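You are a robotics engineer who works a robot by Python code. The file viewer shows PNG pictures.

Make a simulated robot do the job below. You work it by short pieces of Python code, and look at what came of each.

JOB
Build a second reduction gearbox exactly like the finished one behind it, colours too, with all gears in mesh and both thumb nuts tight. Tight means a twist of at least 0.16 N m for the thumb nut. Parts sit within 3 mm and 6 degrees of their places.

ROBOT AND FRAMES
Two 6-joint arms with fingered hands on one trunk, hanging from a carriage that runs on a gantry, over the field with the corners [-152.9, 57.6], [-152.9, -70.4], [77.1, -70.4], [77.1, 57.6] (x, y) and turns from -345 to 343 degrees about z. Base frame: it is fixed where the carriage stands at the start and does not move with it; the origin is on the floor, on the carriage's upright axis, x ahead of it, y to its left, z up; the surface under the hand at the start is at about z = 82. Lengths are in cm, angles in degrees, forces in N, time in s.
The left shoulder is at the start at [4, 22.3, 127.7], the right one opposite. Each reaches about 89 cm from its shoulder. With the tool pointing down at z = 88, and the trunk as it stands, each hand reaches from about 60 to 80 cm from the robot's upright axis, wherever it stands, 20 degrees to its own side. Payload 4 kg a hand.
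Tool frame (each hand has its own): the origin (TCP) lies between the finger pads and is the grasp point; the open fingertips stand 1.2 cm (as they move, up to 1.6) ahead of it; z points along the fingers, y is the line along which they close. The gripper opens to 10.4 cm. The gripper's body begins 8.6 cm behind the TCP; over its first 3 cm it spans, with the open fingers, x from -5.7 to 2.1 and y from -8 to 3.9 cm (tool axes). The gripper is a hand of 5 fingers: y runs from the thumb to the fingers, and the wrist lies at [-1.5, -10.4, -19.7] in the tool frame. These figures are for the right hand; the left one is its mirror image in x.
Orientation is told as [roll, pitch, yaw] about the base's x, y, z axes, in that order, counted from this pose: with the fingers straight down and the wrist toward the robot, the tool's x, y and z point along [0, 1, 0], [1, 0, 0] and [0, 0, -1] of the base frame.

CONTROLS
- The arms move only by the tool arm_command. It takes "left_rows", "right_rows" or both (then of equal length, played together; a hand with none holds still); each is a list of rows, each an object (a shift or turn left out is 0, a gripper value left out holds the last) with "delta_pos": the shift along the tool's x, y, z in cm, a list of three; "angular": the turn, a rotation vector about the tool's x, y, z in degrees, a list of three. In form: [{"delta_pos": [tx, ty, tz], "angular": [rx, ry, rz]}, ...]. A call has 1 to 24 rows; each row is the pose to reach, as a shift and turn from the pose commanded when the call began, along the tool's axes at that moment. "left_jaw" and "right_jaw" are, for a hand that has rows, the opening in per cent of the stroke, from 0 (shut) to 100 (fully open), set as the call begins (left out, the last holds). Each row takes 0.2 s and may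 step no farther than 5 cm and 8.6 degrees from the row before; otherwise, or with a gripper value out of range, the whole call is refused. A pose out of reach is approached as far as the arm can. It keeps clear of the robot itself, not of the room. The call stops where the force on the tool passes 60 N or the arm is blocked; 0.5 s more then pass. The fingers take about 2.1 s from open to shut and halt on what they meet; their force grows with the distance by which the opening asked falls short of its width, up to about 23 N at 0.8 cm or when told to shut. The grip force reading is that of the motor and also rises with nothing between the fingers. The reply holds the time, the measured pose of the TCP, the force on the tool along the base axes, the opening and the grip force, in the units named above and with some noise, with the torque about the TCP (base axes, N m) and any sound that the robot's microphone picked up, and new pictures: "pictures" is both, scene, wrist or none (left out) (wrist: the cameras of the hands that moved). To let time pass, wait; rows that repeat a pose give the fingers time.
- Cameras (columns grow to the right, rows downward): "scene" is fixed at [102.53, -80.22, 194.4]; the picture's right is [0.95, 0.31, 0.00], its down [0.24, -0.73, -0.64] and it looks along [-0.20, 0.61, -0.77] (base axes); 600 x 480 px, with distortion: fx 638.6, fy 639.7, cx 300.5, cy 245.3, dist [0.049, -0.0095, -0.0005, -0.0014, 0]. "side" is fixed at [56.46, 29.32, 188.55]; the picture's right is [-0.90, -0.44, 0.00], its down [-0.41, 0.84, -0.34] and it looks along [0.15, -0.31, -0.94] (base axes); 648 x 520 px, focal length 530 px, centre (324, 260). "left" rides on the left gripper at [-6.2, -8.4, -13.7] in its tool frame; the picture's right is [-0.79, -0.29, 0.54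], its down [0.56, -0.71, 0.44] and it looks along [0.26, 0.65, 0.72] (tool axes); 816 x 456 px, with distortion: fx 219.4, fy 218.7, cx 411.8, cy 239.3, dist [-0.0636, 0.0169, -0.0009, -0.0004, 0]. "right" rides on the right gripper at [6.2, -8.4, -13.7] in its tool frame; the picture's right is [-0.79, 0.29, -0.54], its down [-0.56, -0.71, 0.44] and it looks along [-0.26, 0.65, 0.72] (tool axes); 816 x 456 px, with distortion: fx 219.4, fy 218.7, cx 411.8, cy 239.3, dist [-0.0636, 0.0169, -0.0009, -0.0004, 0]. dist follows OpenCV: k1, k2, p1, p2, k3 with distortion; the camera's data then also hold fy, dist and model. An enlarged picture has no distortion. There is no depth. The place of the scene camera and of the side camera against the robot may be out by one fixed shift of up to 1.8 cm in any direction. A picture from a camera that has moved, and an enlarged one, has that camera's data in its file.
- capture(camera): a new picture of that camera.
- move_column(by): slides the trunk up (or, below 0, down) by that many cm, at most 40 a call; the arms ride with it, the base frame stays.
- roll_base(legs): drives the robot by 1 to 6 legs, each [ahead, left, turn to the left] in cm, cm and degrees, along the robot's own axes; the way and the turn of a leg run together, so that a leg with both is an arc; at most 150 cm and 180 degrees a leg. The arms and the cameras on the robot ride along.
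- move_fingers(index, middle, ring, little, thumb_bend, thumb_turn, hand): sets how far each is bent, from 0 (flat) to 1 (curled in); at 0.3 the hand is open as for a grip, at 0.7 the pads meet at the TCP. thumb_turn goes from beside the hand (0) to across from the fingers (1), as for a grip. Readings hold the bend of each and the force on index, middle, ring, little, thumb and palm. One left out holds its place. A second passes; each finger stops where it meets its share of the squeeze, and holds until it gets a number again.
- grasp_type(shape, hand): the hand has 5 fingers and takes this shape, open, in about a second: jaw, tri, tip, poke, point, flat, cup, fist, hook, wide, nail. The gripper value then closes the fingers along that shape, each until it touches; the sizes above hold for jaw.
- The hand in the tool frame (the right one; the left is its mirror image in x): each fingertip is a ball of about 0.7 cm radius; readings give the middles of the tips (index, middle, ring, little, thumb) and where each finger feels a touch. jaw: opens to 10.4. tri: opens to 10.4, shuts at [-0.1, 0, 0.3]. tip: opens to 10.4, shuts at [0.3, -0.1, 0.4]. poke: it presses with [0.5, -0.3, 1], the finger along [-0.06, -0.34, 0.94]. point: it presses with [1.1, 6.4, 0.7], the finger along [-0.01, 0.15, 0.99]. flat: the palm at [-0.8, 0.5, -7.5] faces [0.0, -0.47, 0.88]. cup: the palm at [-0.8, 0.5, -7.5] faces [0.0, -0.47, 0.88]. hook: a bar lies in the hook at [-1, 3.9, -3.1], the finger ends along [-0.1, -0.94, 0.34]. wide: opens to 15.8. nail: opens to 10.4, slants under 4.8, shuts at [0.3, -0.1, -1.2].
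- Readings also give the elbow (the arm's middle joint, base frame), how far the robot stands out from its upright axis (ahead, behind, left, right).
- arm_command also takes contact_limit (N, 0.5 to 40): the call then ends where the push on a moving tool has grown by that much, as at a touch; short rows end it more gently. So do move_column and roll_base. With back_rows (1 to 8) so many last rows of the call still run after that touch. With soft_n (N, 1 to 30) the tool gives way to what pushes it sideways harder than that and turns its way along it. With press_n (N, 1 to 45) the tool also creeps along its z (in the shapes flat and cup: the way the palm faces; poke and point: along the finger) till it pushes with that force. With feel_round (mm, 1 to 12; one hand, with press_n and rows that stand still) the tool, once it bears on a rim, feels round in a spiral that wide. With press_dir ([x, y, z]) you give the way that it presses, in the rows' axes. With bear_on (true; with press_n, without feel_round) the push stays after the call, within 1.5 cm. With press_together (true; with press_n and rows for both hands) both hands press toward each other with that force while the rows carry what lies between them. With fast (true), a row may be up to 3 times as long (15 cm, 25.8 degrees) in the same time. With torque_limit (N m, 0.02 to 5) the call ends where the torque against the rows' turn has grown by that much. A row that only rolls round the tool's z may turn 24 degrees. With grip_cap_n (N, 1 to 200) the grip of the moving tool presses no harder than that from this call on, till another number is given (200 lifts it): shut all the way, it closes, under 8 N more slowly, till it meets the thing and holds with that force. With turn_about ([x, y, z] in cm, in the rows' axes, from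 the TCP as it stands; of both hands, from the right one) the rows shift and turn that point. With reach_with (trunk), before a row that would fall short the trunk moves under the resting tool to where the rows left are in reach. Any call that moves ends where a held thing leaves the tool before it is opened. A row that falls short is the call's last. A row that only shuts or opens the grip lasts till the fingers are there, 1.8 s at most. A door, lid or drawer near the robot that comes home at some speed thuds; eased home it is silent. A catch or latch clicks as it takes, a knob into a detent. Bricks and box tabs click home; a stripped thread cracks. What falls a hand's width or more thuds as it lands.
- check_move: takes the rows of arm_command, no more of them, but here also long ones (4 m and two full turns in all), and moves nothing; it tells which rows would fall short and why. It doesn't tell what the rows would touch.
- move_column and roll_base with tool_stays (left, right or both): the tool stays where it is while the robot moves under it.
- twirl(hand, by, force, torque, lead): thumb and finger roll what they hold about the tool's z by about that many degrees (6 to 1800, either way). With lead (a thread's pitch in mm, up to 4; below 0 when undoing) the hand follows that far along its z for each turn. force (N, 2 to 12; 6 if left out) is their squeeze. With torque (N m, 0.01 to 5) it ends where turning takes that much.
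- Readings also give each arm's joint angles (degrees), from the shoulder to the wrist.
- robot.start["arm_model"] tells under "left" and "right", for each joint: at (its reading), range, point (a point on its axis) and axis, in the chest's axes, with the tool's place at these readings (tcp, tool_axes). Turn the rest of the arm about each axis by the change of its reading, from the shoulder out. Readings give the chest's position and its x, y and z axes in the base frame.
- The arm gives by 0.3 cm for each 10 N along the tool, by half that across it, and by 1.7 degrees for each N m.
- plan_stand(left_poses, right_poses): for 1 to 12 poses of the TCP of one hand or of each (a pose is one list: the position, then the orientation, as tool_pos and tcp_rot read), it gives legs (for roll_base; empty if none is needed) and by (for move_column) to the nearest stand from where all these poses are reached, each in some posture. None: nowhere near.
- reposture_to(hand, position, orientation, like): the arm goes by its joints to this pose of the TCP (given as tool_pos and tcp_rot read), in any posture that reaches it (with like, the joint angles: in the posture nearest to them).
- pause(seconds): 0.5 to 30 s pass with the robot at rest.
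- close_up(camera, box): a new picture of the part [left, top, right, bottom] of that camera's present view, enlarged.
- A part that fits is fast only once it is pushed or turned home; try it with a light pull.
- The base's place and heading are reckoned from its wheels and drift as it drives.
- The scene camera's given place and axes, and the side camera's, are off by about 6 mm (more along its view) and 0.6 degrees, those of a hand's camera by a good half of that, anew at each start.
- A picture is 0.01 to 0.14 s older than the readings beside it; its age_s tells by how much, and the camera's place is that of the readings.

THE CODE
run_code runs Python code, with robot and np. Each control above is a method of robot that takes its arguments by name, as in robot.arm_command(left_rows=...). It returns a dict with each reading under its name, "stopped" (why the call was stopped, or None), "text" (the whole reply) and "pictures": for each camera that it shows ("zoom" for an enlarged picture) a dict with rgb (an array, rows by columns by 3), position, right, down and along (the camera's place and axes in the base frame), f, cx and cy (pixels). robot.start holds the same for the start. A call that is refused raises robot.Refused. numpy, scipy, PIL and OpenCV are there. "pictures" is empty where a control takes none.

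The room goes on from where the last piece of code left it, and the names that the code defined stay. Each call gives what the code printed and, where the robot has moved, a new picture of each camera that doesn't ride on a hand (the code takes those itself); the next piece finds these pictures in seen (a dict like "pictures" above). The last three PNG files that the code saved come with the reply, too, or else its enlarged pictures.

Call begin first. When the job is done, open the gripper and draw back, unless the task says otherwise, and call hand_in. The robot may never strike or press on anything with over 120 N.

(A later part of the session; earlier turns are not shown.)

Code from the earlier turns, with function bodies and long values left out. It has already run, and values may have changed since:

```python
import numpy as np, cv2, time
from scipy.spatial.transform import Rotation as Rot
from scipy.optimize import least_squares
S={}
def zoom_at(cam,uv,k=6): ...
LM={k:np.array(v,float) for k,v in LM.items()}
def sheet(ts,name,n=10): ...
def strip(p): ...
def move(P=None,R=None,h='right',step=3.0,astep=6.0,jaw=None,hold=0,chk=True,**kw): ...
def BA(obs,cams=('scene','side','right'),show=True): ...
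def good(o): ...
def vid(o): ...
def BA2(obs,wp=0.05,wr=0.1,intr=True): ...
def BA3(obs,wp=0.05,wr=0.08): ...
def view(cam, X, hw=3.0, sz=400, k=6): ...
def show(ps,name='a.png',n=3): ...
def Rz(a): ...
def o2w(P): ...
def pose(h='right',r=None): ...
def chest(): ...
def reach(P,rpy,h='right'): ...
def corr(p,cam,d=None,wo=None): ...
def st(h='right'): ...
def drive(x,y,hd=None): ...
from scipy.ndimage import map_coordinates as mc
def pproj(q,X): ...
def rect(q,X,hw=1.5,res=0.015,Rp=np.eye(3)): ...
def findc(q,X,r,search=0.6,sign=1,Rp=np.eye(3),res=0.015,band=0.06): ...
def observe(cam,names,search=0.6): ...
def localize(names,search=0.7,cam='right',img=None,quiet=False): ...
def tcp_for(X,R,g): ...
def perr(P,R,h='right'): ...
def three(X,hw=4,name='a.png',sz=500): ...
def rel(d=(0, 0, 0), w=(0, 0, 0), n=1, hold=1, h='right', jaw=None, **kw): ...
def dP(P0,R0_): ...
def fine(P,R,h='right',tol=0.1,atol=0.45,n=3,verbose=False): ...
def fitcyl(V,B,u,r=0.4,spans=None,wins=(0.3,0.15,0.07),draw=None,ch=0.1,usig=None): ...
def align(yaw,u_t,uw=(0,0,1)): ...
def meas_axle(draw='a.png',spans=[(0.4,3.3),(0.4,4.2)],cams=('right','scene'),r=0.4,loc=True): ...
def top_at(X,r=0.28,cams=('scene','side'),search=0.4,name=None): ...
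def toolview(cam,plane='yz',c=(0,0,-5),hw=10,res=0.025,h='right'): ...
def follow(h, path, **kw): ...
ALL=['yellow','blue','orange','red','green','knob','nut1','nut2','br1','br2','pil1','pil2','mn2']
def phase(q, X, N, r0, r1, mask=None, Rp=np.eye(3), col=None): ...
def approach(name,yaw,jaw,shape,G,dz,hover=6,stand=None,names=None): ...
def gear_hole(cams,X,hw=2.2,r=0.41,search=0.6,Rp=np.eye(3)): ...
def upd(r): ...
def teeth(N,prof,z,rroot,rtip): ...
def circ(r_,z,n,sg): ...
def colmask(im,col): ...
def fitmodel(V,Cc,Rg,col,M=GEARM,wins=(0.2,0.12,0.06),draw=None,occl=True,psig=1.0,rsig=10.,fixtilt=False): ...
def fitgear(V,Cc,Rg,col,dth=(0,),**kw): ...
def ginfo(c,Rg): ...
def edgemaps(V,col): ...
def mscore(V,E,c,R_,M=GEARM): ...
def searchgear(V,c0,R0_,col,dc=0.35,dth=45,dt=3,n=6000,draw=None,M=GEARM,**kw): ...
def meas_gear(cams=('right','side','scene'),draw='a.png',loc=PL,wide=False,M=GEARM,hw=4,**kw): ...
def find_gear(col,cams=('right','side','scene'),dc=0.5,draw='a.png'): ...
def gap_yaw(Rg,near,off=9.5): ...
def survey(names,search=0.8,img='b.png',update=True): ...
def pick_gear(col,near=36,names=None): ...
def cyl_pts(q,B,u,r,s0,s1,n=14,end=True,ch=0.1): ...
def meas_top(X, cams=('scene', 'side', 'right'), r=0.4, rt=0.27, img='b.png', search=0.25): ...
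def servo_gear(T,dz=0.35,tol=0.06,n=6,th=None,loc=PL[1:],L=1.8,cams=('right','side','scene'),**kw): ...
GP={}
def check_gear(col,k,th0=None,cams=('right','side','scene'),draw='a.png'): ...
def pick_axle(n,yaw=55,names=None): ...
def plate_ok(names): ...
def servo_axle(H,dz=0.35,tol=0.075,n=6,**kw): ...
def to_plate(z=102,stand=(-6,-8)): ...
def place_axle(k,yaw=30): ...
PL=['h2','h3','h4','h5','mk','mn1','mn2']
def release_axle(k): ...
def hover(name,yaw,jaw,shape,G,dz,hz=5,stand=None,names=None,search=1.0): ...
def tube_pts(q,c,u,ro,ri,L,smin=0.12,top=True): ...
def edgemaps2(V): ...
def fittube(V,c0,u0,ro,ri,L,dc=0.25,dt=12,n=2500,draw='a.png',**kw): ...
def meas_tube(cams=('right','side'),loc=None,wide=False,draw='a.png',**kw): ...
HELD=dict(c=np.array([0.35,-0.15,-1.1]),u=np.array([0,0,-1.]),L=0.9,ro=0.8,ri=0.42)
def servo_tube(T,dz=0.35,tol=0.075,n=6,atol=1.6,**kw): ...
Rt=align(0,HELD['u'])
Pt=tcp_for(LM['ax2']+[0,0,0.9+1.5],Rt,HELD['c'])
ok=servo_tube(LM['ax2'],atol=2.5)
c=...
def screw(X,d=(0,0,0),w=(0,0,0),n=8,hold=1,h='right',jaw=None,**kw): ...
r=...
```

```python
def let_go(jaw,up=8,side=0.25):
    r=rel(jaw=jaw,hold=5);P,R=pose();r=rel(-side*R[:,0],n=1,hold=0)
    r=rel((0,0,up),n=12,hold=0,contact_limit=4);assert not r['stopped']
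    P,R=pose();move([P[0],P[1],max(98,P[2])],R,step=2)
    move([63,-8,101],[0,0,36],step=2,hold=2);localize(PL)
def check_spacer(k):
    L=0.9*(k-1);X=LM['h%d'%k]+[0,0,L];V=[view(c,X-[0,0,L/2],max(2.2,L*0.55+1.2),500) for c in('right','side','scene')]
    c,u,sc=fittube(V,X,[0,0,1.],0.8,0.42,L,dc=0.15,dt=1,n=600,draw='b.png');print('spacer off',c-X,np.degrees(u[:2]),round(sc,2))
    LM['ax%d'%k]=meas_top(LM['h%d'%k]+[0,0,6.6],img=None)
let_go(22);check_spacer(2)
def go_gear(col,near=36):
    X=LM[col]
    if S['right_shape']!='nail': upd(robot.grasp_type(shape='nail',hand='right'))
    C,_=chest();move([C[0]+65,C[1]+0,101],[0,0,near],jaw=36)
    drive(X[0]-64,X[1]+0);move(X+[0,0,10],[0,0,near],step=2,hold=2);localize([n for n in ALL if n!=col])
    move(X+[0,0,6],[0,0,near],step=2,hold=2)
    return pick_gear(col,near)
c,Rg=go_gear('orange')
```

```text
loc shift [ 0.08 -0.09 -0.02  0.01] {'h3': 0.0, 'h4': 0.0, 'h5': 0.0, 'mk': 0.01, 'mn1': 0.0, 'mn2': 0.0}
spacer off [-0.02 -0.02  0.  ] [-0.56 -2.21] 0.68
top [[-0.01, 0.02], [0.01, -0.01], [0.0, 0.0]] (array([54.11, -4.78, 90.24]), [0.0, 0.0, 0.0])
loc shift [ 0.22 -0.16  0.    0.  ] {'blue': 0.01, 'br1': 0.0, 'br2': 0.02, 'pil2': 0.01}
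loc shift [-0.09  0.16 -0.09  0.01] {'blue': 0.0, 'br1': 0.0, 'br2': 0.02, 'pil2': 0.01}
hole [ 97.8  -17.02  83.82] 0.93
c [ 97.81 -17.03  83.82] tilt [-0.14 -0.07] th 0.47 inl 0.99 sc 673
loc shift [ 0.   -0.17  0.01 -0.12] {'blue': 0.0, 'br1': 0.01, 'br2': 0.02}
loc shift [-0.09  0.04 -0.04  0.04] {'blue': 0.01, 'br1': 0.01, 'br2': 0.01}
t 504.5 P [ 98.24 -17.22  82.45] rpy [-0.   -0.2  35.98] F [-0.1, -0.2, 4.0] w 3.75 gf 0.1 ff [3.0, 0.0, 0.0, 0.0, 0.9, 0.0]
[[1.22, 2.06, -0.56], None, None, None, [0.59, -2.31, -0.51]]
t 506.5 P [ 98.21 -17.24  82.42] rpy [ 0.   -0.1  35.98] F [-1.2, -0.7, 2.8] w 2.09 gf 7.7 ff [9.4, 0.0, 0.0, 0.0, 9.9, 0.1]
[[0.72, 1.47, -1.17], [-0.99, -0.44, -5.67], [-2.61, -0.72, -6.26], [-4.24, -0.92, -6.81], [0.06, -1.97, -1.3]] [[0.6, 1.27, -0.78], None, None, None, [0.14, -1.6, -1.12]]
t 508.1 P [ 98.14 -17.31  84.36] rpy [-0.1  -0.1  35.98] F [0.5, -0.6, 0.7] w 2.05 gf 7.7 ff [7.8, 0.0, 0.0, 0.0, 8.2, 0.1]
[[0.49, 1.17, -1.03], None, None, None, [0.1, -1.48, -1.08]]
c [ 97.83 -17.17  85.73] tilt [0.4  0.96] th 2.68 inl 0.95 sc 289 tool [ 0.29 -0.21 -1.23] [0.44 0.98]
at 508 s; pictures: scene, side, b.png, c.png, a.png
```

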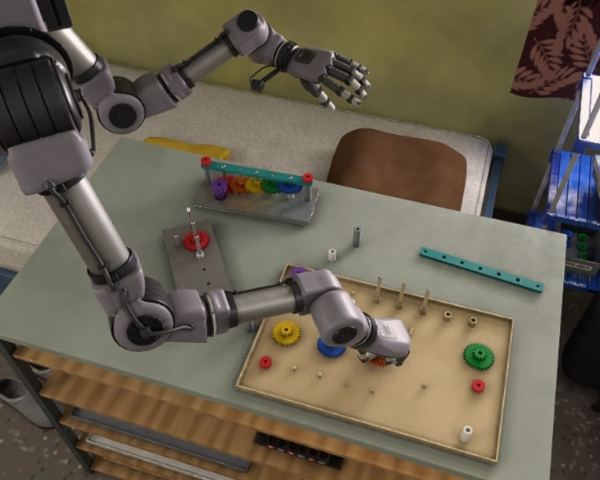

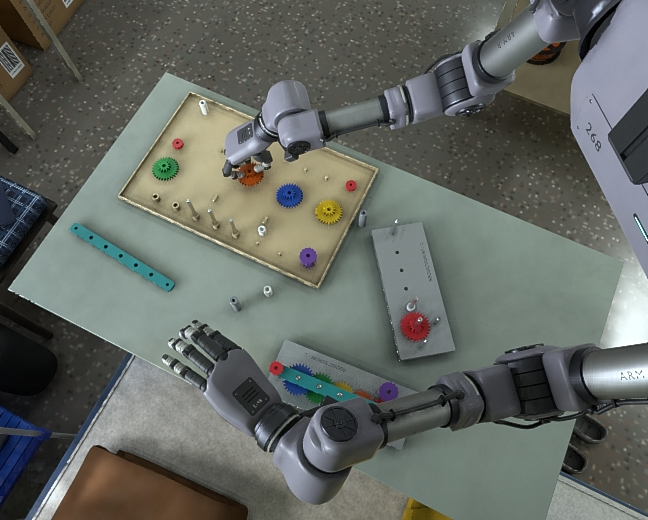

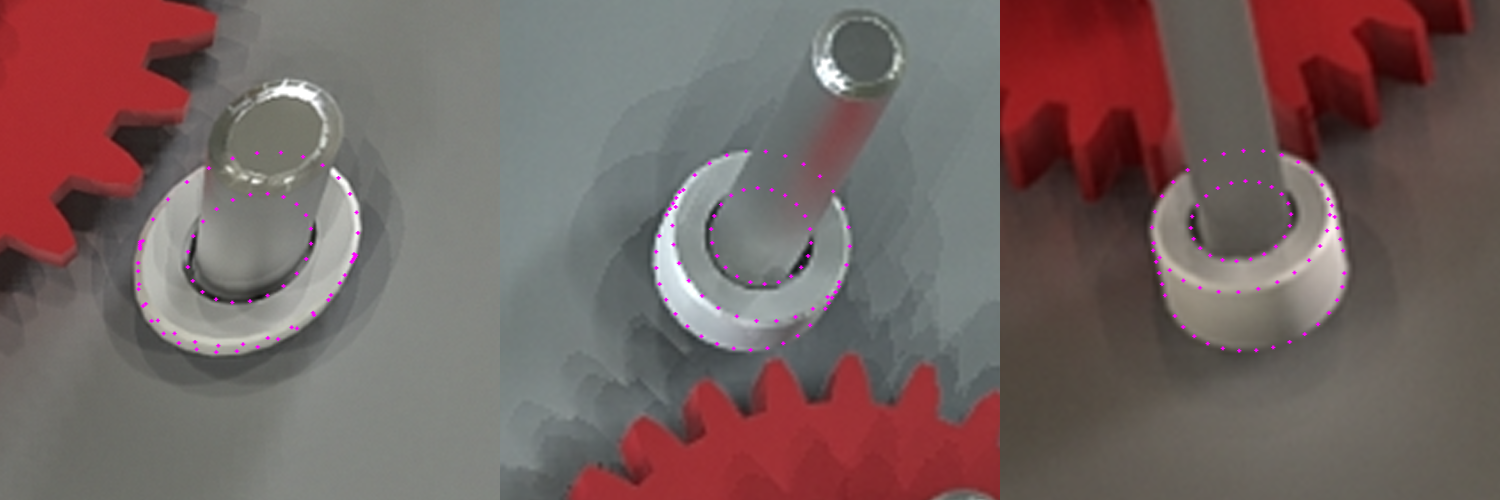

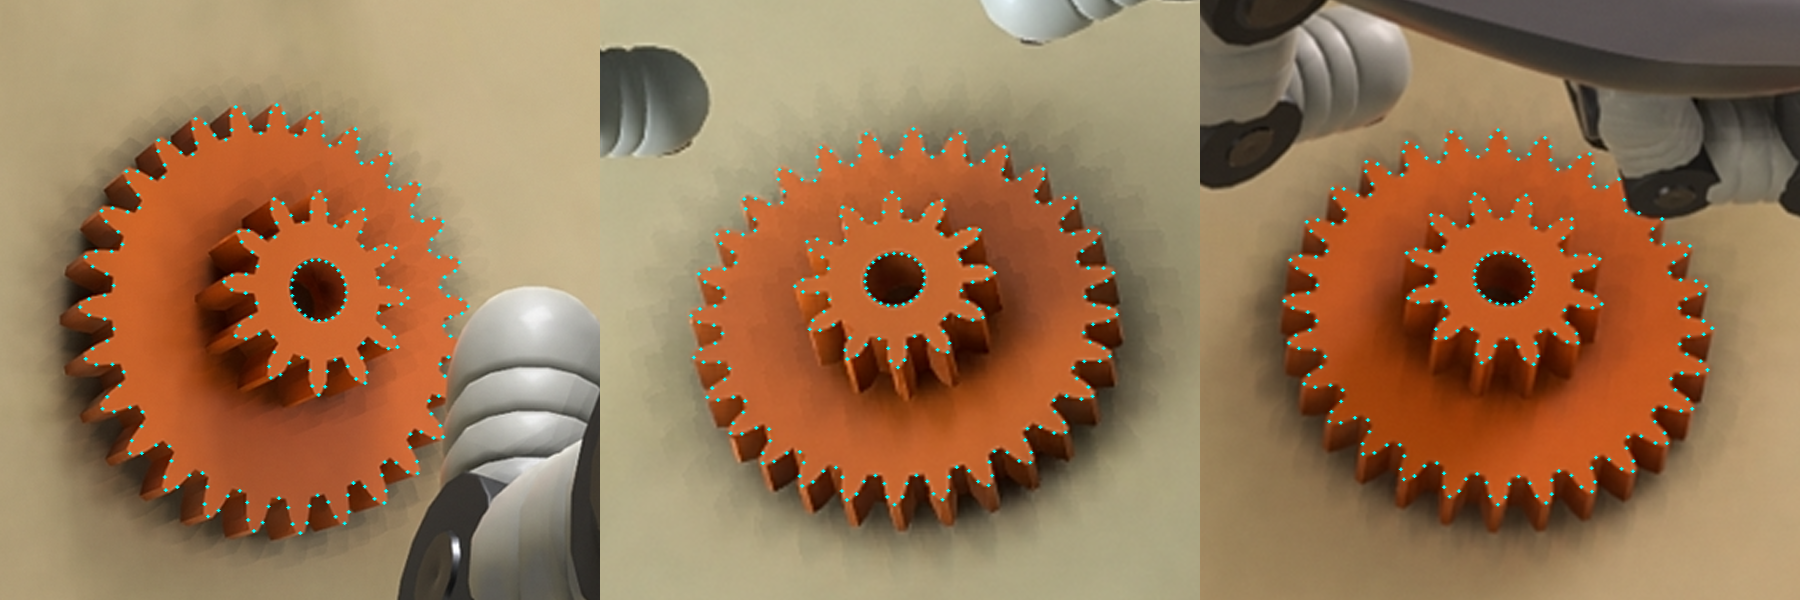

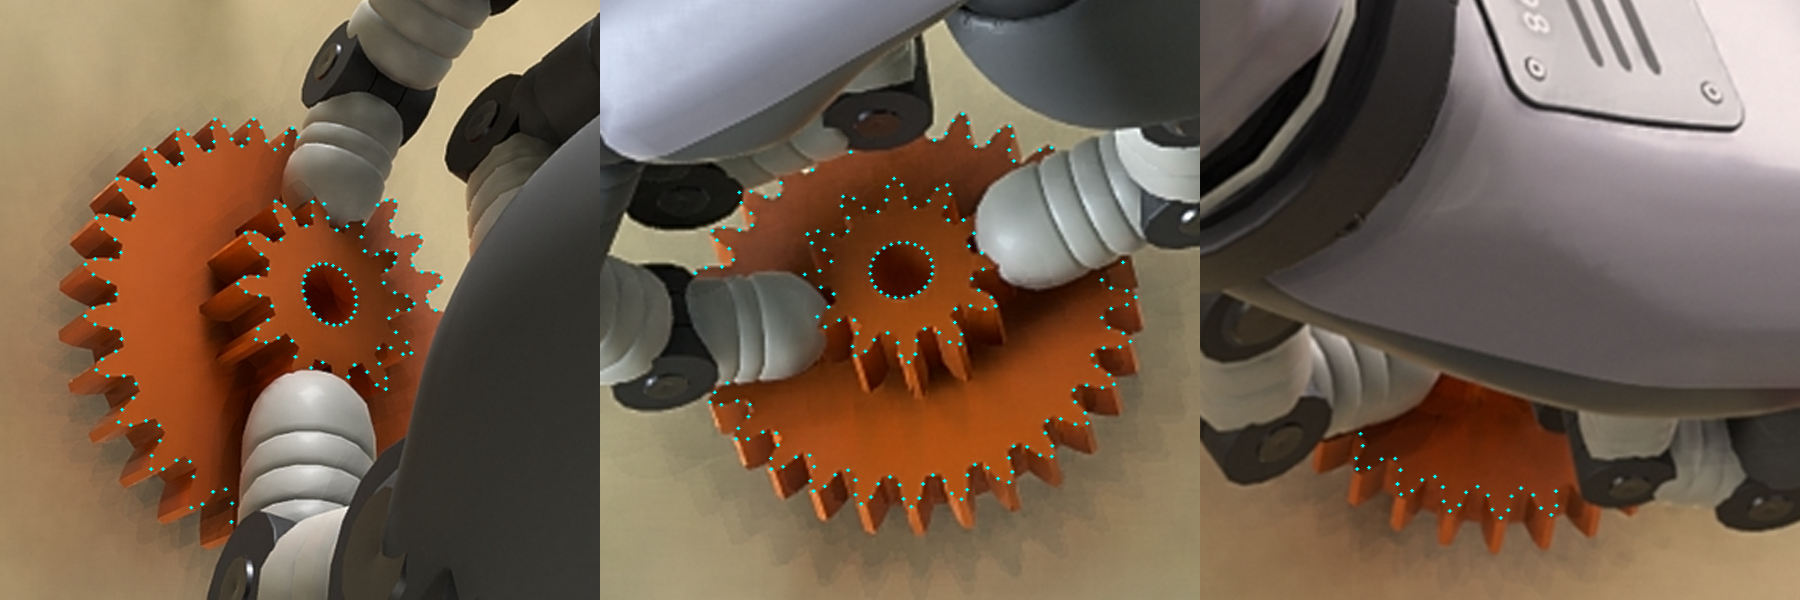

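```python
ALL.remove('orange')
PHI=np.degrees(np.arctan2(*(LM['h5']-LM['h1'])[[1,0]]));print(PHI)
def wrap(a,p): return (a+p/2)%p-p/2
def mesh_err(prev):
    dp=wrap(GP[prev]-PHI,30);tw=PHI-dp*3/7+360/56
    return lambda Rg: wrap(tw-np.degrees(np.arctan2(Rg[1,0],Rg[0,0])),360/28)
def servo_gear(T,dz=0.35,tol=0.075,n=6,th=None,L=1.8,cams=('right','side','scene'),**kw):
    for i in range(n):
        c,Rg=meas_gear(loc=PL,cams=cams,**kw);u=Rg[:,2];B=c-L*u
        e=T+[0,0,dz]-B;w=np.degrees(np.cross(u,[0,0,1]))
        if np.linalg.norm(w)<0.7: w=np.zeros(3)
        if th is not None:
            a=th(Rg)
            if abs(a)>0.7: w[2]=a
        print('   e',e,'w',w)
        if (np.hypot(*e[:2])<tol and abs(e[2])<0.25 and np.linalg.norm(w)<1.0): return True
        if i==n-1: break
        P,R=pose();e=e-(Rot.from_rotvec(w,degrees=True).apply(B-P)-(B-P))
        if abs(e[2])<0.15: e[2]=0
        rel(e*[0.7,0.7,1] if np.hypot(*e[:2])<0.15 else e,w,n=max(2,int(np.linalg.norm(e)/0.5),int(np.linalg.norm(w)/2)),hold=2)
    return np.hypot(*e[:2])<0.12 and abs(e[2])<0.3
def thread_gear(k,prev,yaw=22):
    P,R=pose();move([P[0],P[1],97],R,step=1.5)
    check_gear(prev,k-1,th0=GP[prev],cams=('side','scene'),draw='c.png')
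    drive(-6,-8);th=mesh_err(prev)
    Rt=align(yaw,HELD['R'][:,2]);Rt=Rz(th(Rt@HELD['R']))@Rt;T=LM['ax%d'%k];Pt=tcp_for(T+[0,0,1.8+1.8],Rt,HELD['c'])
    move(Pt+[0,0,2.5],Rt,step=1.5,astep=4,hold=2);localize(PL);move(Pt,Rt,step=0.8,hold=2)
    assert servo_gear(T,th=th)
    P0=pose()[0];r=rel((0,0,-1.6),n=10,hold=2,contact_limit=3);print(pose()[0]-P0);st()
    return meas_gear(loc=PL)
c,Rg=thread_gear(2,'red');print(mesh_err('red')(Rg))
```

```text
-54.02864568213367
red c [51.76 -1.44 85.42] tilt [ 0.07 -0.04] th -40.47 off [ 0.04  0.05 -0.  ] inl 0.96 sc 312
loc shift [-0.14  0.11 -0.17 -0.04] {'h3': 0.02, 'mk': 0.01, 'mn1': 0.01, 'mn2': 0.0}
c [54.02 -4.81 94.02] tilt [-2.19  0.92] th -15.84 inl 0.98 sc 263 tool [ 0.41 -0.27 -1.2 ] [ 2.07 -0.59]
   e [ 0.02  0.06 -1.66] w [0.92 2.19 1.01]
c [54.24 -4.87 92.34] tilt [-0.29  0.39] th -12.98 inl 0.95 sc 253 tool [ 0.46 -0.17 -1.26] [ 2.56 -0.55]
   e [-0.15  0.11  0.03] w [ 0.    0.   -1.86]
c [54.09 -4.8  92.31] tilt [-0.05  0.26] th -14.72 inl 0.97 sc 266 tool [ 0.42 -0.09 -1.17] [ 2.26 -0.37]
   e [0.01 0.03 0.06] w [0. 0. 0.]
[ 0.03  0.01 -1.52]
t 520.8 P [54.31 -5.12 89.6 ] rpy [ 2.   0.4 17.8] F [-0.6, -0.4, -0.9] w 2.04 gf 8.6 ff [9.0, 0.1, 0.1, 0.0, 8.5, 0.0]
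c [53.98 -4.82 90.69] tilt [-0.12  0.42] th -14.69 inl 0.99 sc 270 tool [ 0.35 -0.21 -1.12] [ 2.44 -0.39]
-0.14916269348727873
at 521 s; pictures: scene, side, c.png, a.png
```

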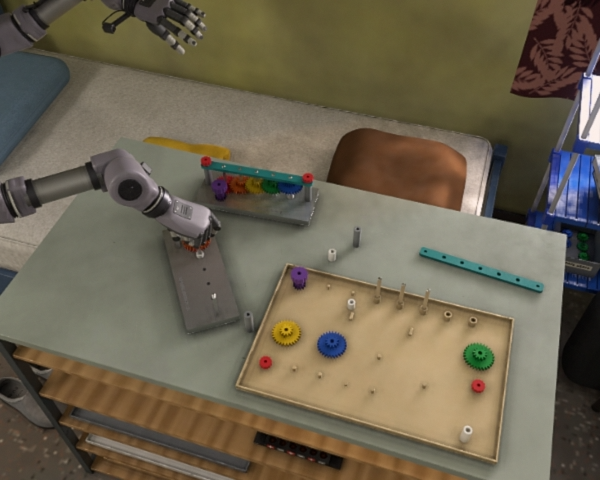

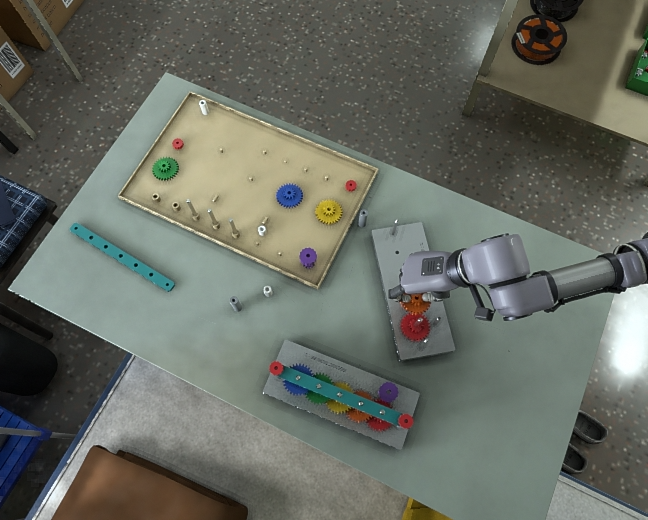

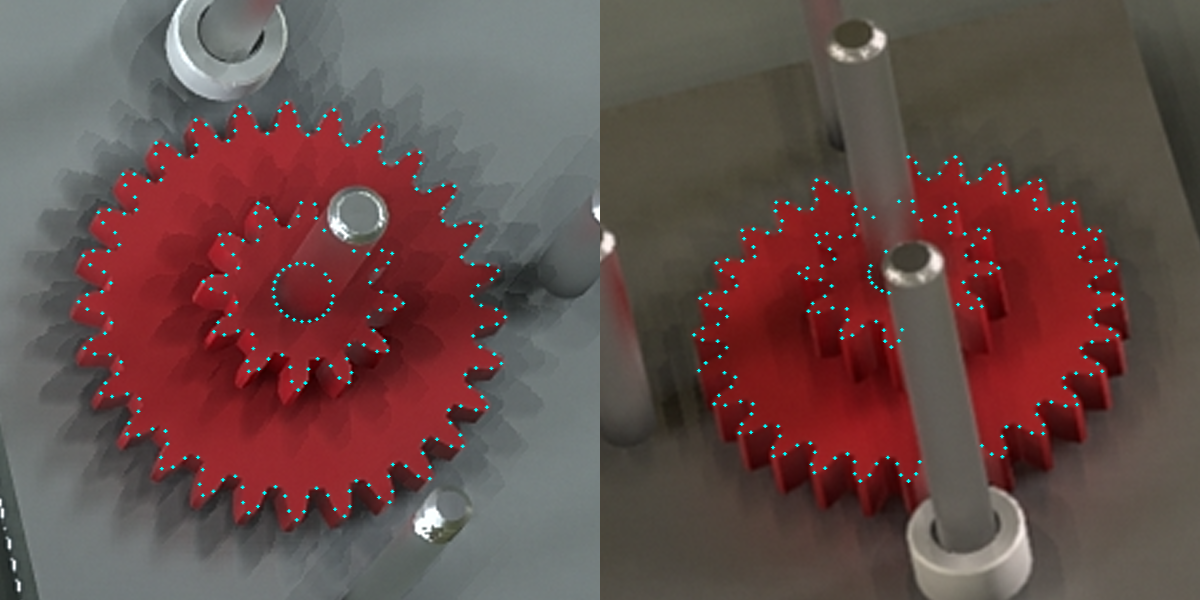

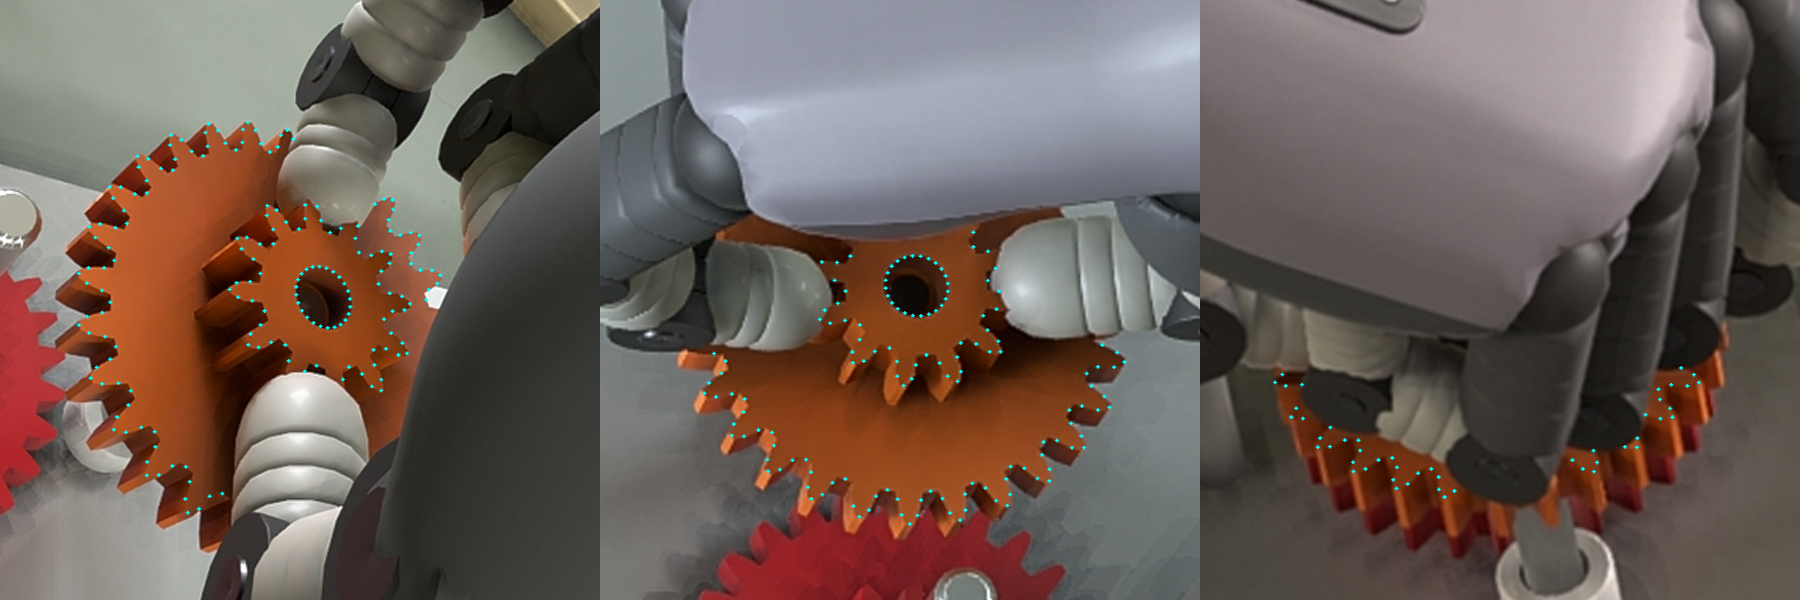

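```python
def seat_gear(k,prev,c):
    H=LM['h%d'%k];zs=H[2]+0.9*(k-1)+1.8;th=mesh_err(prev)
    e=H-c;dz=zs+1.25-c[2]
    r=rel((e[0]*0.8,e[1]*0.8,dz),n=max(3,int(-dz/0.25)),hold=2,contact_limit=4);st();assert not r['stopped']
    for i in range(3):
        c,Rg=meas_gear(loc=PL);e=H-c;a=th(Rg);print('   e',e[:2],'phase',a)
        if abs(a)<0.8 and np.hypot(*e[:2])<0.09 or i==2: break
        screw(c,(e[0]*0.7,e[1]*0.7,0),(0,0,a if abs(a)>0.6 else 0),n=2,hold=2)
    P0=pose()[0];r=rel((0,0,zs-0.35-c[2]),n=12,hold=1,contact_limit=3);print('sank',pose()[0]-P0,'needed',zs-c[2]);st()
    c,Rg=meas_gear(loc=PL);print('above seat',c[2]-zs);return c[2]-zs
h=seat_gear(2,'red',c)
```

```text
t 523.8 P [54.26 -4.92 86.28] rpy [ 2.    0.4  17.82] F [-0.9, -0.5, -1.0] w 2.04 gf 8.0 ff [8.8, 0.0, 0.1, 0.0, 8.7, 0.0]
c [54.1  -4.69 87.52] tilt [-0.75  0.62] th -15.40 inl 0.95 sc 219 tool [ 0.21 -0.17 -1.25] [ 2.81 -0.92]
   e [ 0.  -0.1] phase 0.5666551202793482
c [53.96 -5.1  87.63] tilt [-1.59  0.22] th -15.81 inl 0.93 sc 120 tool [ 0.26 -0.21 -1.35] [ 2.69 -1.85]
   e [0.15 0.32] phase 0.9764394121398094
c [54.08 -4.62 87.49] tilt [-1.72  1.27] th -15.53 inl 0.92 sc 193 tool [ 0.43 -0.19 -1.23] [ 3.74 -1.63]
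   e [ 0.02 -0.16] phase 0.6945447497602881
STOPPED: stopped in row 12 (right hand): the force on the tool changed by as much as was asked; the commanded pose now 
sank [ 0.13 -0.09 -1.1 ] needed -1.1709481342071086
t 528.7 P [54.51 -5.02 85.15] rpy [ 2.    0.4  18.31] F [-0.9, -0.9, 1.2] w 2.01 gf 8.1 ff [7.6, 0.0, 0.1, 0.1, 8.6, 0.0]
c [54.16 -4.7  86.29] tilt [-0.28  1.17] th -15.23 inl 0.94 sc 195 tool [ 0.46 -0.28 -1.18] [ 3.19 -0.3 ]
above seat -0.029490000117178283
at 529 s; pictures: scene, side, a.png
```

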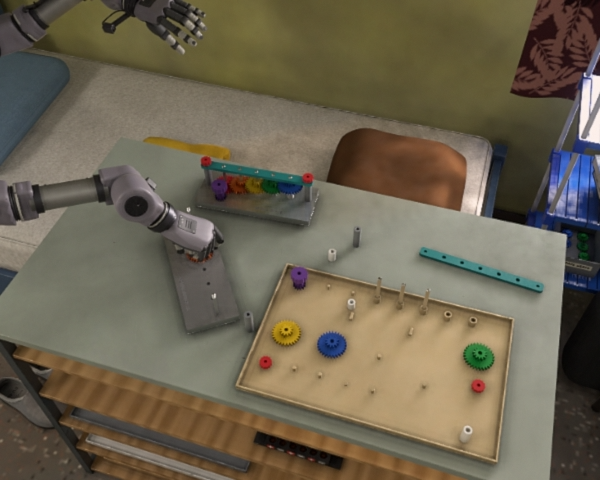

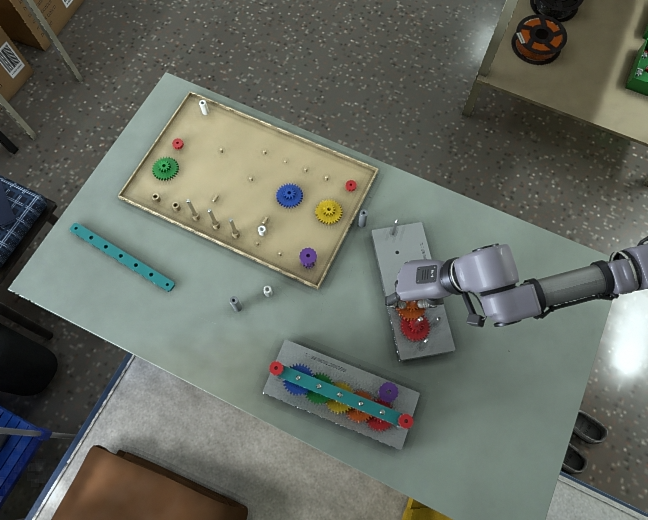

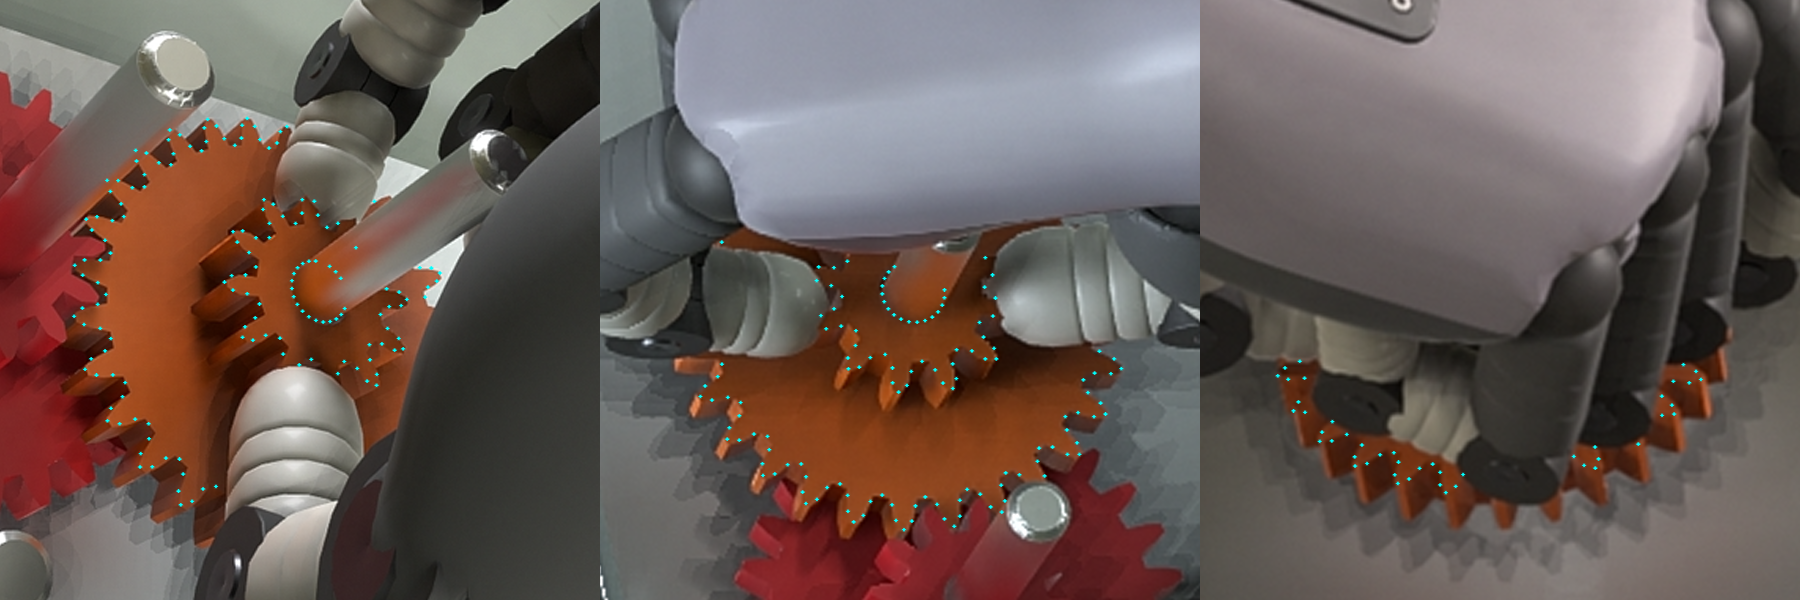

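```python
let_go(33);check_gear('orange',2,th0=-15.2,draw='b.png');check_gear('red',1,th0=GP['red'],draw=None)
pick_axle('a3')
```

```text
loc shift [ 0.03 -0.1   0.08 -0.05] {'h3': 0.0, 'h4': 0.01, 'h5': 0.0, 'mk': 0.0, 'mn1': 0.0, 'mn2': 0.01}
orange c [54.14 -4.71 86.31] tilt [ 0.1  -0.15] th -15.90 off [ 0.04  0.07 -0.01] inl 0.97 sc 570
red c [51.76 -1.46 85.41] tilt [ 0.1  -0.18] th -39.51 off [ 0.04  0.04 -0.  ] inl 0.96 sc 391
loc shift [ 0.11 -0.06  0.04 -0.09] {'green': 0.0, 'nut2': 0.01, 'br1': 0.0, 'pil2': 0.0}
top [[-0.14, 0.03], [-0.09, -0.03], [-0.09, 0.0]] (array([104.05,  -3.63,  90.06]), [0.02, 0.01, 0.01])
loc shift [ 0.01  0.15 -0.2   0.02] {'green': 0.0, 'nut2': 0.01, 'br1': 0.01, 'pil2': 0.0}
t 553.9 P [104.06  -3.66  88.88] rpy [-0.1   0.2  54.79] F [-0.6, 1.5, -0.6] w 0.01 gf 11.1 ff [8.0, 1.0, 0.1, 0.1, 7.7, 0.0]
[[0.59, 0.8, 0.44], [-1.03, -0.19, 0.17], [-2.7, -0.5, -6.56], [-4.29, -0.87, -6.92], [-0.15, -0.72, 0.19]]
t 556.9 P [103.87  -3.83  98.27] rpy [-0.1   0.3  54.79] F [-0.5, 0.0, -0.6] w 0.01 gf 10.9 ff [8.8, 0.3, 0.0, 0.0, 8.1, 0.0]
{'b': array([-0.22, -0.18,  6.97]), 'u': array([ 0.03,  0.08, -1.  ])} 0.9619047619047619
at 557 s; pictures: scene, side, b.png, c.png, a.png
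```

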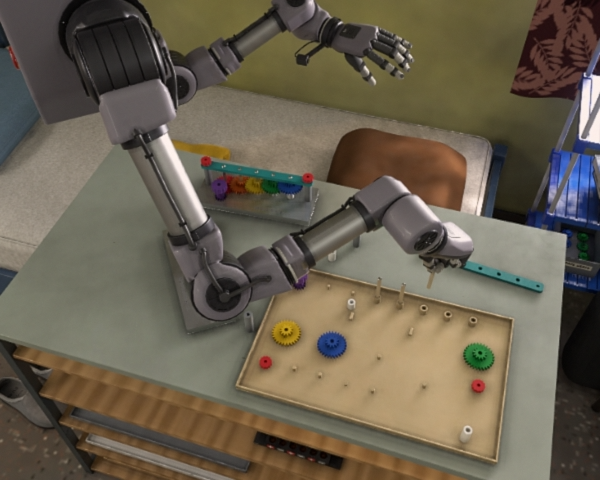

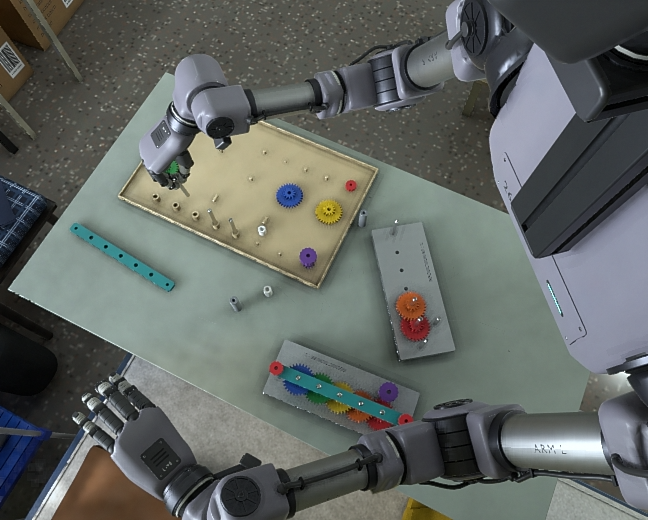

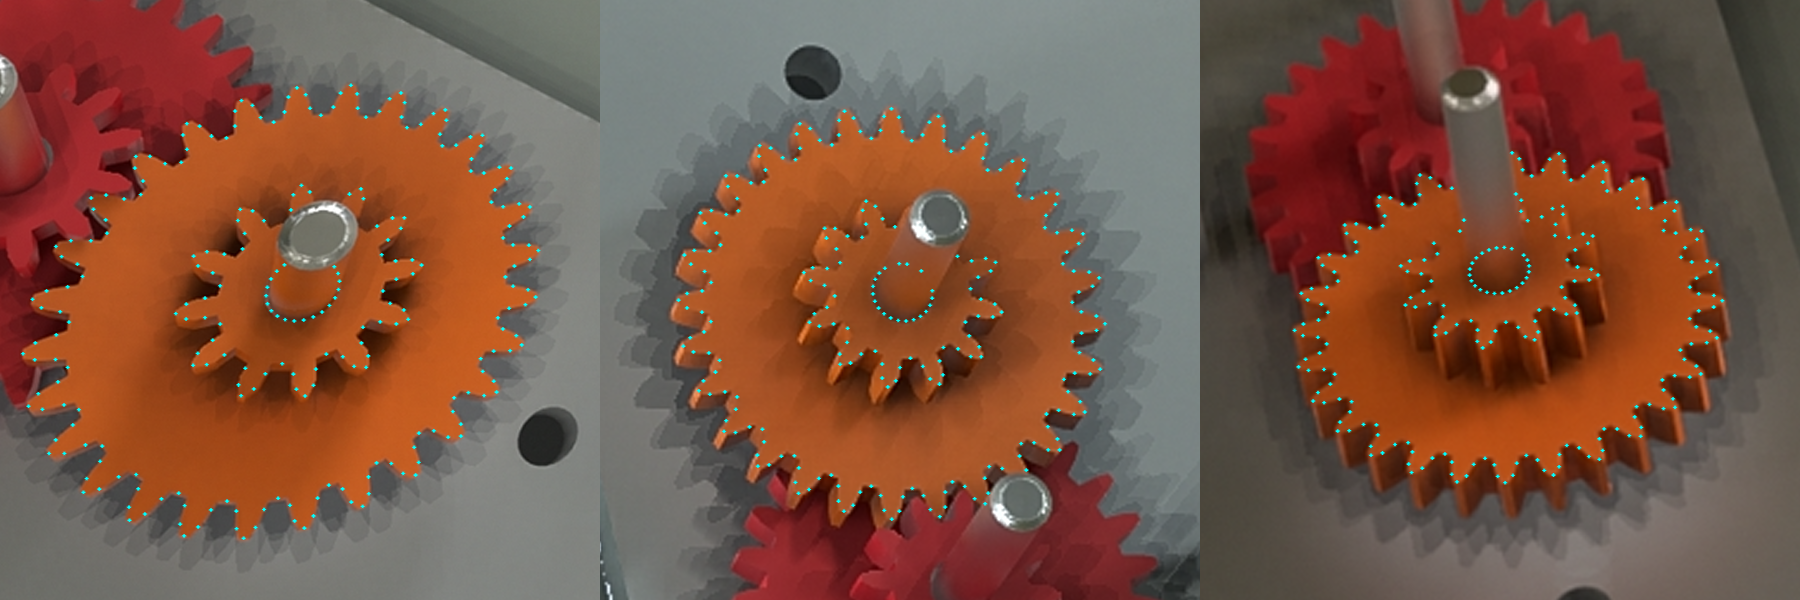

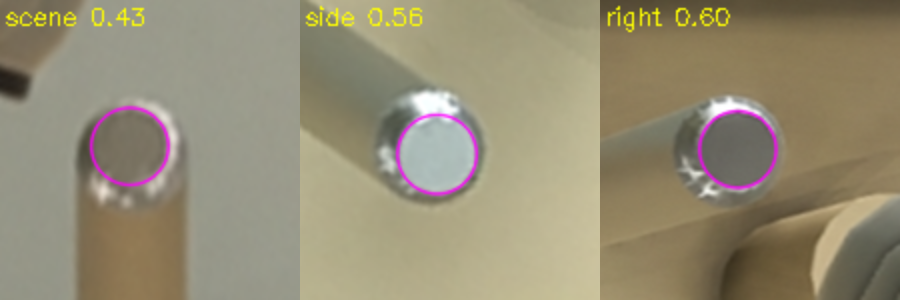

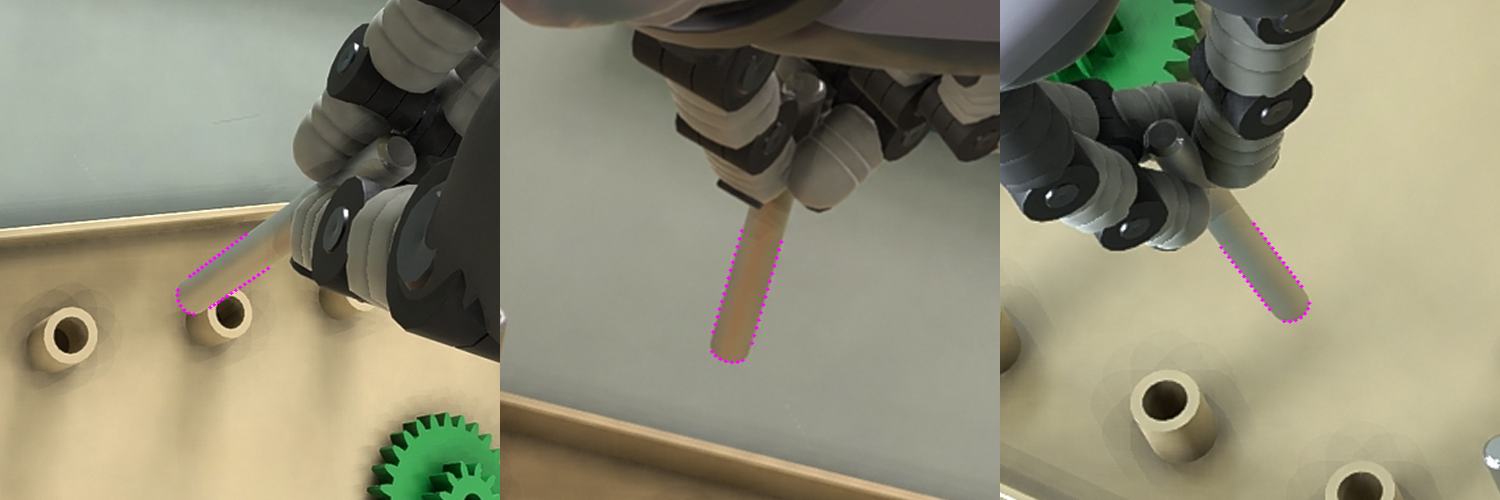

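```python
to_plate();plate_ok(['h3','h4','h5'])
d=place_axle(3)
show([view(c,LM['h3']+[0,0,2],5,500) for c in('right','scene','left')],'b.png')
```

```text
plate check [[0.0, -0.0, 0.0]]
loc shift [-0.28 -0.01 -0.09  0.03] {'h3': 0.0, 'h4': 0.01, 'h5': 0.01, 'mk': 0.0, 'mn1': 0.0, 'mn2': 0.03}
B [56.18 -8.13 93.68] tilt [ 0.24 -0.56] inl 1.00 tool [-0.31 -0.11  6.95] [1.09 4.72]
B [56.68 -8.01 85.79] tilt [-1.86 -0.75] inl 1.00 tool [-0.22 -0.38  7.22] [1.38 2.71]
B [56.46 -8.09 83.52] tilt [2.05 0.23] inl 0.86 tool [-0.34 -0.23  7.31] [0.67 4.69]
B [56.49 -8.05 83.49] tilt [0.37 0.4 ] inl 0.77 tool [-0.39 -0.18  7.78] [0.86 5.31]
B [56.7  -8.12 83.71] tilt [-2.55  0.64] inl 0.77 tool [-0.43 -0.23  8.05] [2.53 2.81]
B [56.48 -8.06 83.5 ] tilt [ 0.17 -0.13] inl 0.81 tool [-0.43 -0.31  8.52] [2.4  2.98]
B [56.49 -8.05 83.5 ] tilt [ 0.29 -0.34] inl 0.77 tool [-0.48 -0.09  8.96] [2.16 2.98]
Traceback (most recent call last):
  File "code63", line 3, in <module>
    d=place_axle(3)
  File "code53", line 26, in place_axle
    ok=servo_axle(H);assert ok
                            ^^
AssertionError
at 572 s; pictures: scene, side, a.png
```

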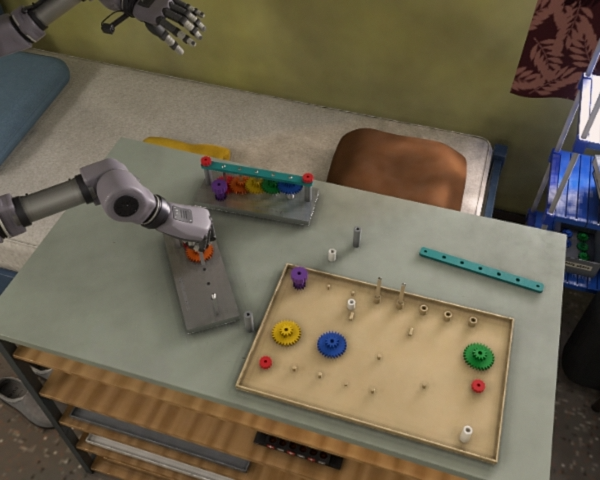

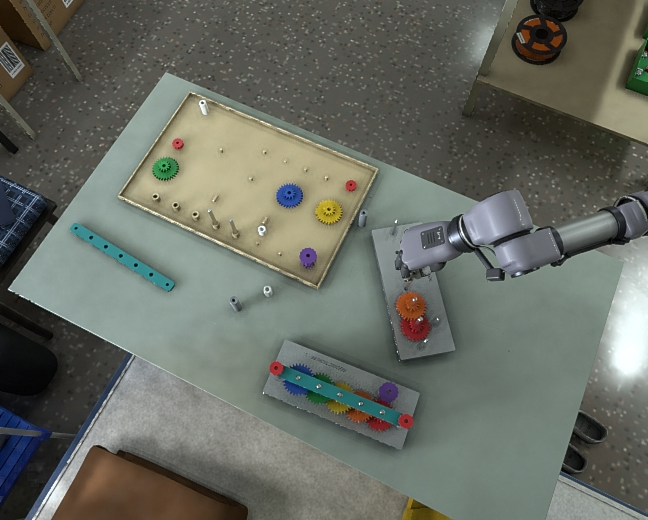

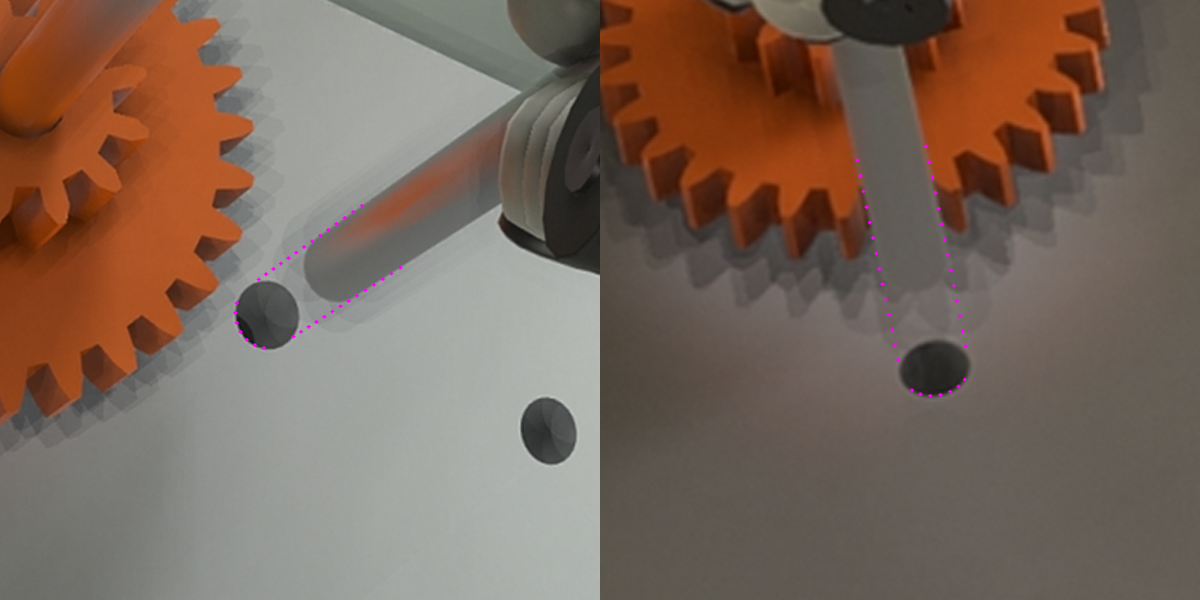

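```python
def fitcyl(V,B,u,r=0.4,spans=None,wins=(0.3,0.15,0.07),draw=None,ch=0.1,usig=None,useend=True):
    B=np.array(B,float);u=np.array(u,float);u/=np.linalg.norm(u);u0=u.copy()
    spans=spans or [(0.4,3.5)]*len(V);G=[cv2.GaussianBlur(q['rgb'].astype(np.float32),(0,0),1.0) for q in V]
    e1=np.cross(u,[1,0,0]);e1/=np.linalg.norm(e1);e2=np.cross(u,e1)
    def mk(x):
        uu=u0+x[3]*e1+x[4]*e2;return x[:3],uu/np.linalg.norm(uu)
    x=np.r_[B,0,0];B0=B.copy()
    for win in wins:
        obs=[]
        for q,g,sp in zip(V,G,spans):
            X,N=cyl_pts(q,*mk(x),r,*sp,ch=ch);uv=pproj(q,X);nv=pproj(q,X+0.01*N)-uv
            m=len(X)-7;t=pproj(q,X[:m]+0.01*mk(x)[1])-uv[:m];t/=np.linalg.norm(t,axis=1)[:,None]
            nv[:m]-=t*np.sum(t*nv[:m],1)[:,None];nv/=np.linalg.norm(nv,axis=1)[:,None]
            ppc=q['f']/((x[:3]-q['position'])@q['along']);ts=np.arange(-win*ppc,win*ppc,0.25)
            xs=uv[:,0,None]+nv[:,0,None]*ts;ys=uv[:,1,None]+nv[:,1,None]*ts
            pr=np.stack([mc(g[...,c],[ys,xs],order=3,mode='nearest') for c in range(3)],-1)
            dv=np.linalg.norm(np.gradient(pr,axis=1),axis=2)*np.exp(-0.5*(ts/(win*ppc))**2);k=dv.argmax(1)
            w=np.clip(dv.max(1)/0.8,0.1,1)
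            if not useend: w[m:]=0
            obs.append((uv+nv*ts[k][:,None],nv,ppc,w))
        def res(x):
            out=[]
            for q,(pt,nv,ppc,w),sp in zip(V,obs,spans):
                X,N=cyl_pts(q,*mk(x),r,*sp,ch=ch);out+=list(np.sum((pproj(q,X)-pt)*nv,1)/ppc/0.015*w)
            return np.r_[out,(x[:3]-B0)/np.array([1,1,1 if useend else 0.01]),x[3:]/(usig or 0.3)]
        s=least_squares(res,x,loss='cauchy',f_scale=2 if win>0.1 else 1);x=s.x
    B,u=mk(x);inl=np.mean(np.abs(s.fun[:-5])<2)
    if draw:
        ims=[]
        for q,sp,ob_ in zip(V,spans,obs):
            im=q['rgb'].copy()
            for a in pproj(q,cyl_pts(q,B,u,r,*sp,ch=ch)[0]): cv2.circle(im,(int(a[0]*16),int(a[1]*16)),20,(255,0,255),-1,cv2.LINE_AA,4)
            ims.append(im)
        show(ims,draw)
    return B,u,inl
def meas_axle(draw='a.png',spans=[(0.4,3.3),(0.4,4.2)],cams=('right','scene'),r=0.4,loc=True):
    if loc: localize(PL,quiet=True,search=0.4)
    P,R=pose();V=[view(c,P+R@HELD['b']+[0,0,1],3.5,600) for c in cams]
    B,u,inl=max([fitcyl(V,P+R@HELD['b'],R@HELD['u'],r=r,spans=spans,useend=False,wins=w) for w in((0.3,0.15,0.07),(0.15,0.07),(0.2,0.1,0.07))],key=lambda a:a[2])
    B,u,inl=fitcyl(V,B,u,r=r,spans=spans,useend=False,wins=(0.06,),draw=draw)
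    HELD.update(b=R.T@(B-P),u=R.T@u)
    print('B',B,'tilt',np.degrees(u[:2]),'inl %.2f'%inl,'tool',HELD['b'],np.degrees(HELD['u'][:2]))
    return B,u
HELD.update(b=np.array([-0.35,-0.15,6.95]),u=np.array([0.025,0.06,-1.]))
B,u=meas_axle(draw='c.png');ok=servo_axle(LM['h3']);print(ok)
if ok:
    P0=pose()[0];r=rel((0,0,-2.3),n=16,hold=1,contact_limit=4);print('sank',pose()[0]-P0);st()
show([view(c,LM['h3']+[0,0,2],5,500) for c in('right','scene','left')],'b.png')
```

```text
B [56.52 -8.07 85.48] tilt [-0.62 -0.43] inl 1.00 tool [-0.42  0.03  6.96] [2.53 2.15]
B [56.53 -8.07 85.48] tilt [-0.71 -0.42] inl 1.00 tool [-0.41  0.03  6.96] [2.58 2.08]
B [56.46 -8.17 84.18] tilt [0.15 0.53] inl 0.99 tool [-0.36 -0.02  6.96] [2.69 2.09]
B [56.54 -8.01 83.96] tilt [0.03 0.59] inl 1.00 tool [-0.34 -0.13  6.95] [2.79 2.12]
B [56.45 -8.04 84.02] tilt [-0.25  0.6 ] inl 1.00 tool [-0.47 -0.06  6.95] [2.94 1.88]
True
STOPPED: stopped in row 15 (right hand): the force on the tool changed by as much as was asked; the commanded pose now 
sank [ 0.05 -0.08 -1.79]
t 578.2 P [56.26 -8.03 89.19] rpy [ 2.3 -1.8 29.8] F [-0.4, -0.1, 1.3] w 0.01 gf 11.0 ff [7.8, 4.1, 0.0, 0.0, 9.7, 0.0]
at 578 s; pictures: scene, side, c.png, a.png, b.png
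```

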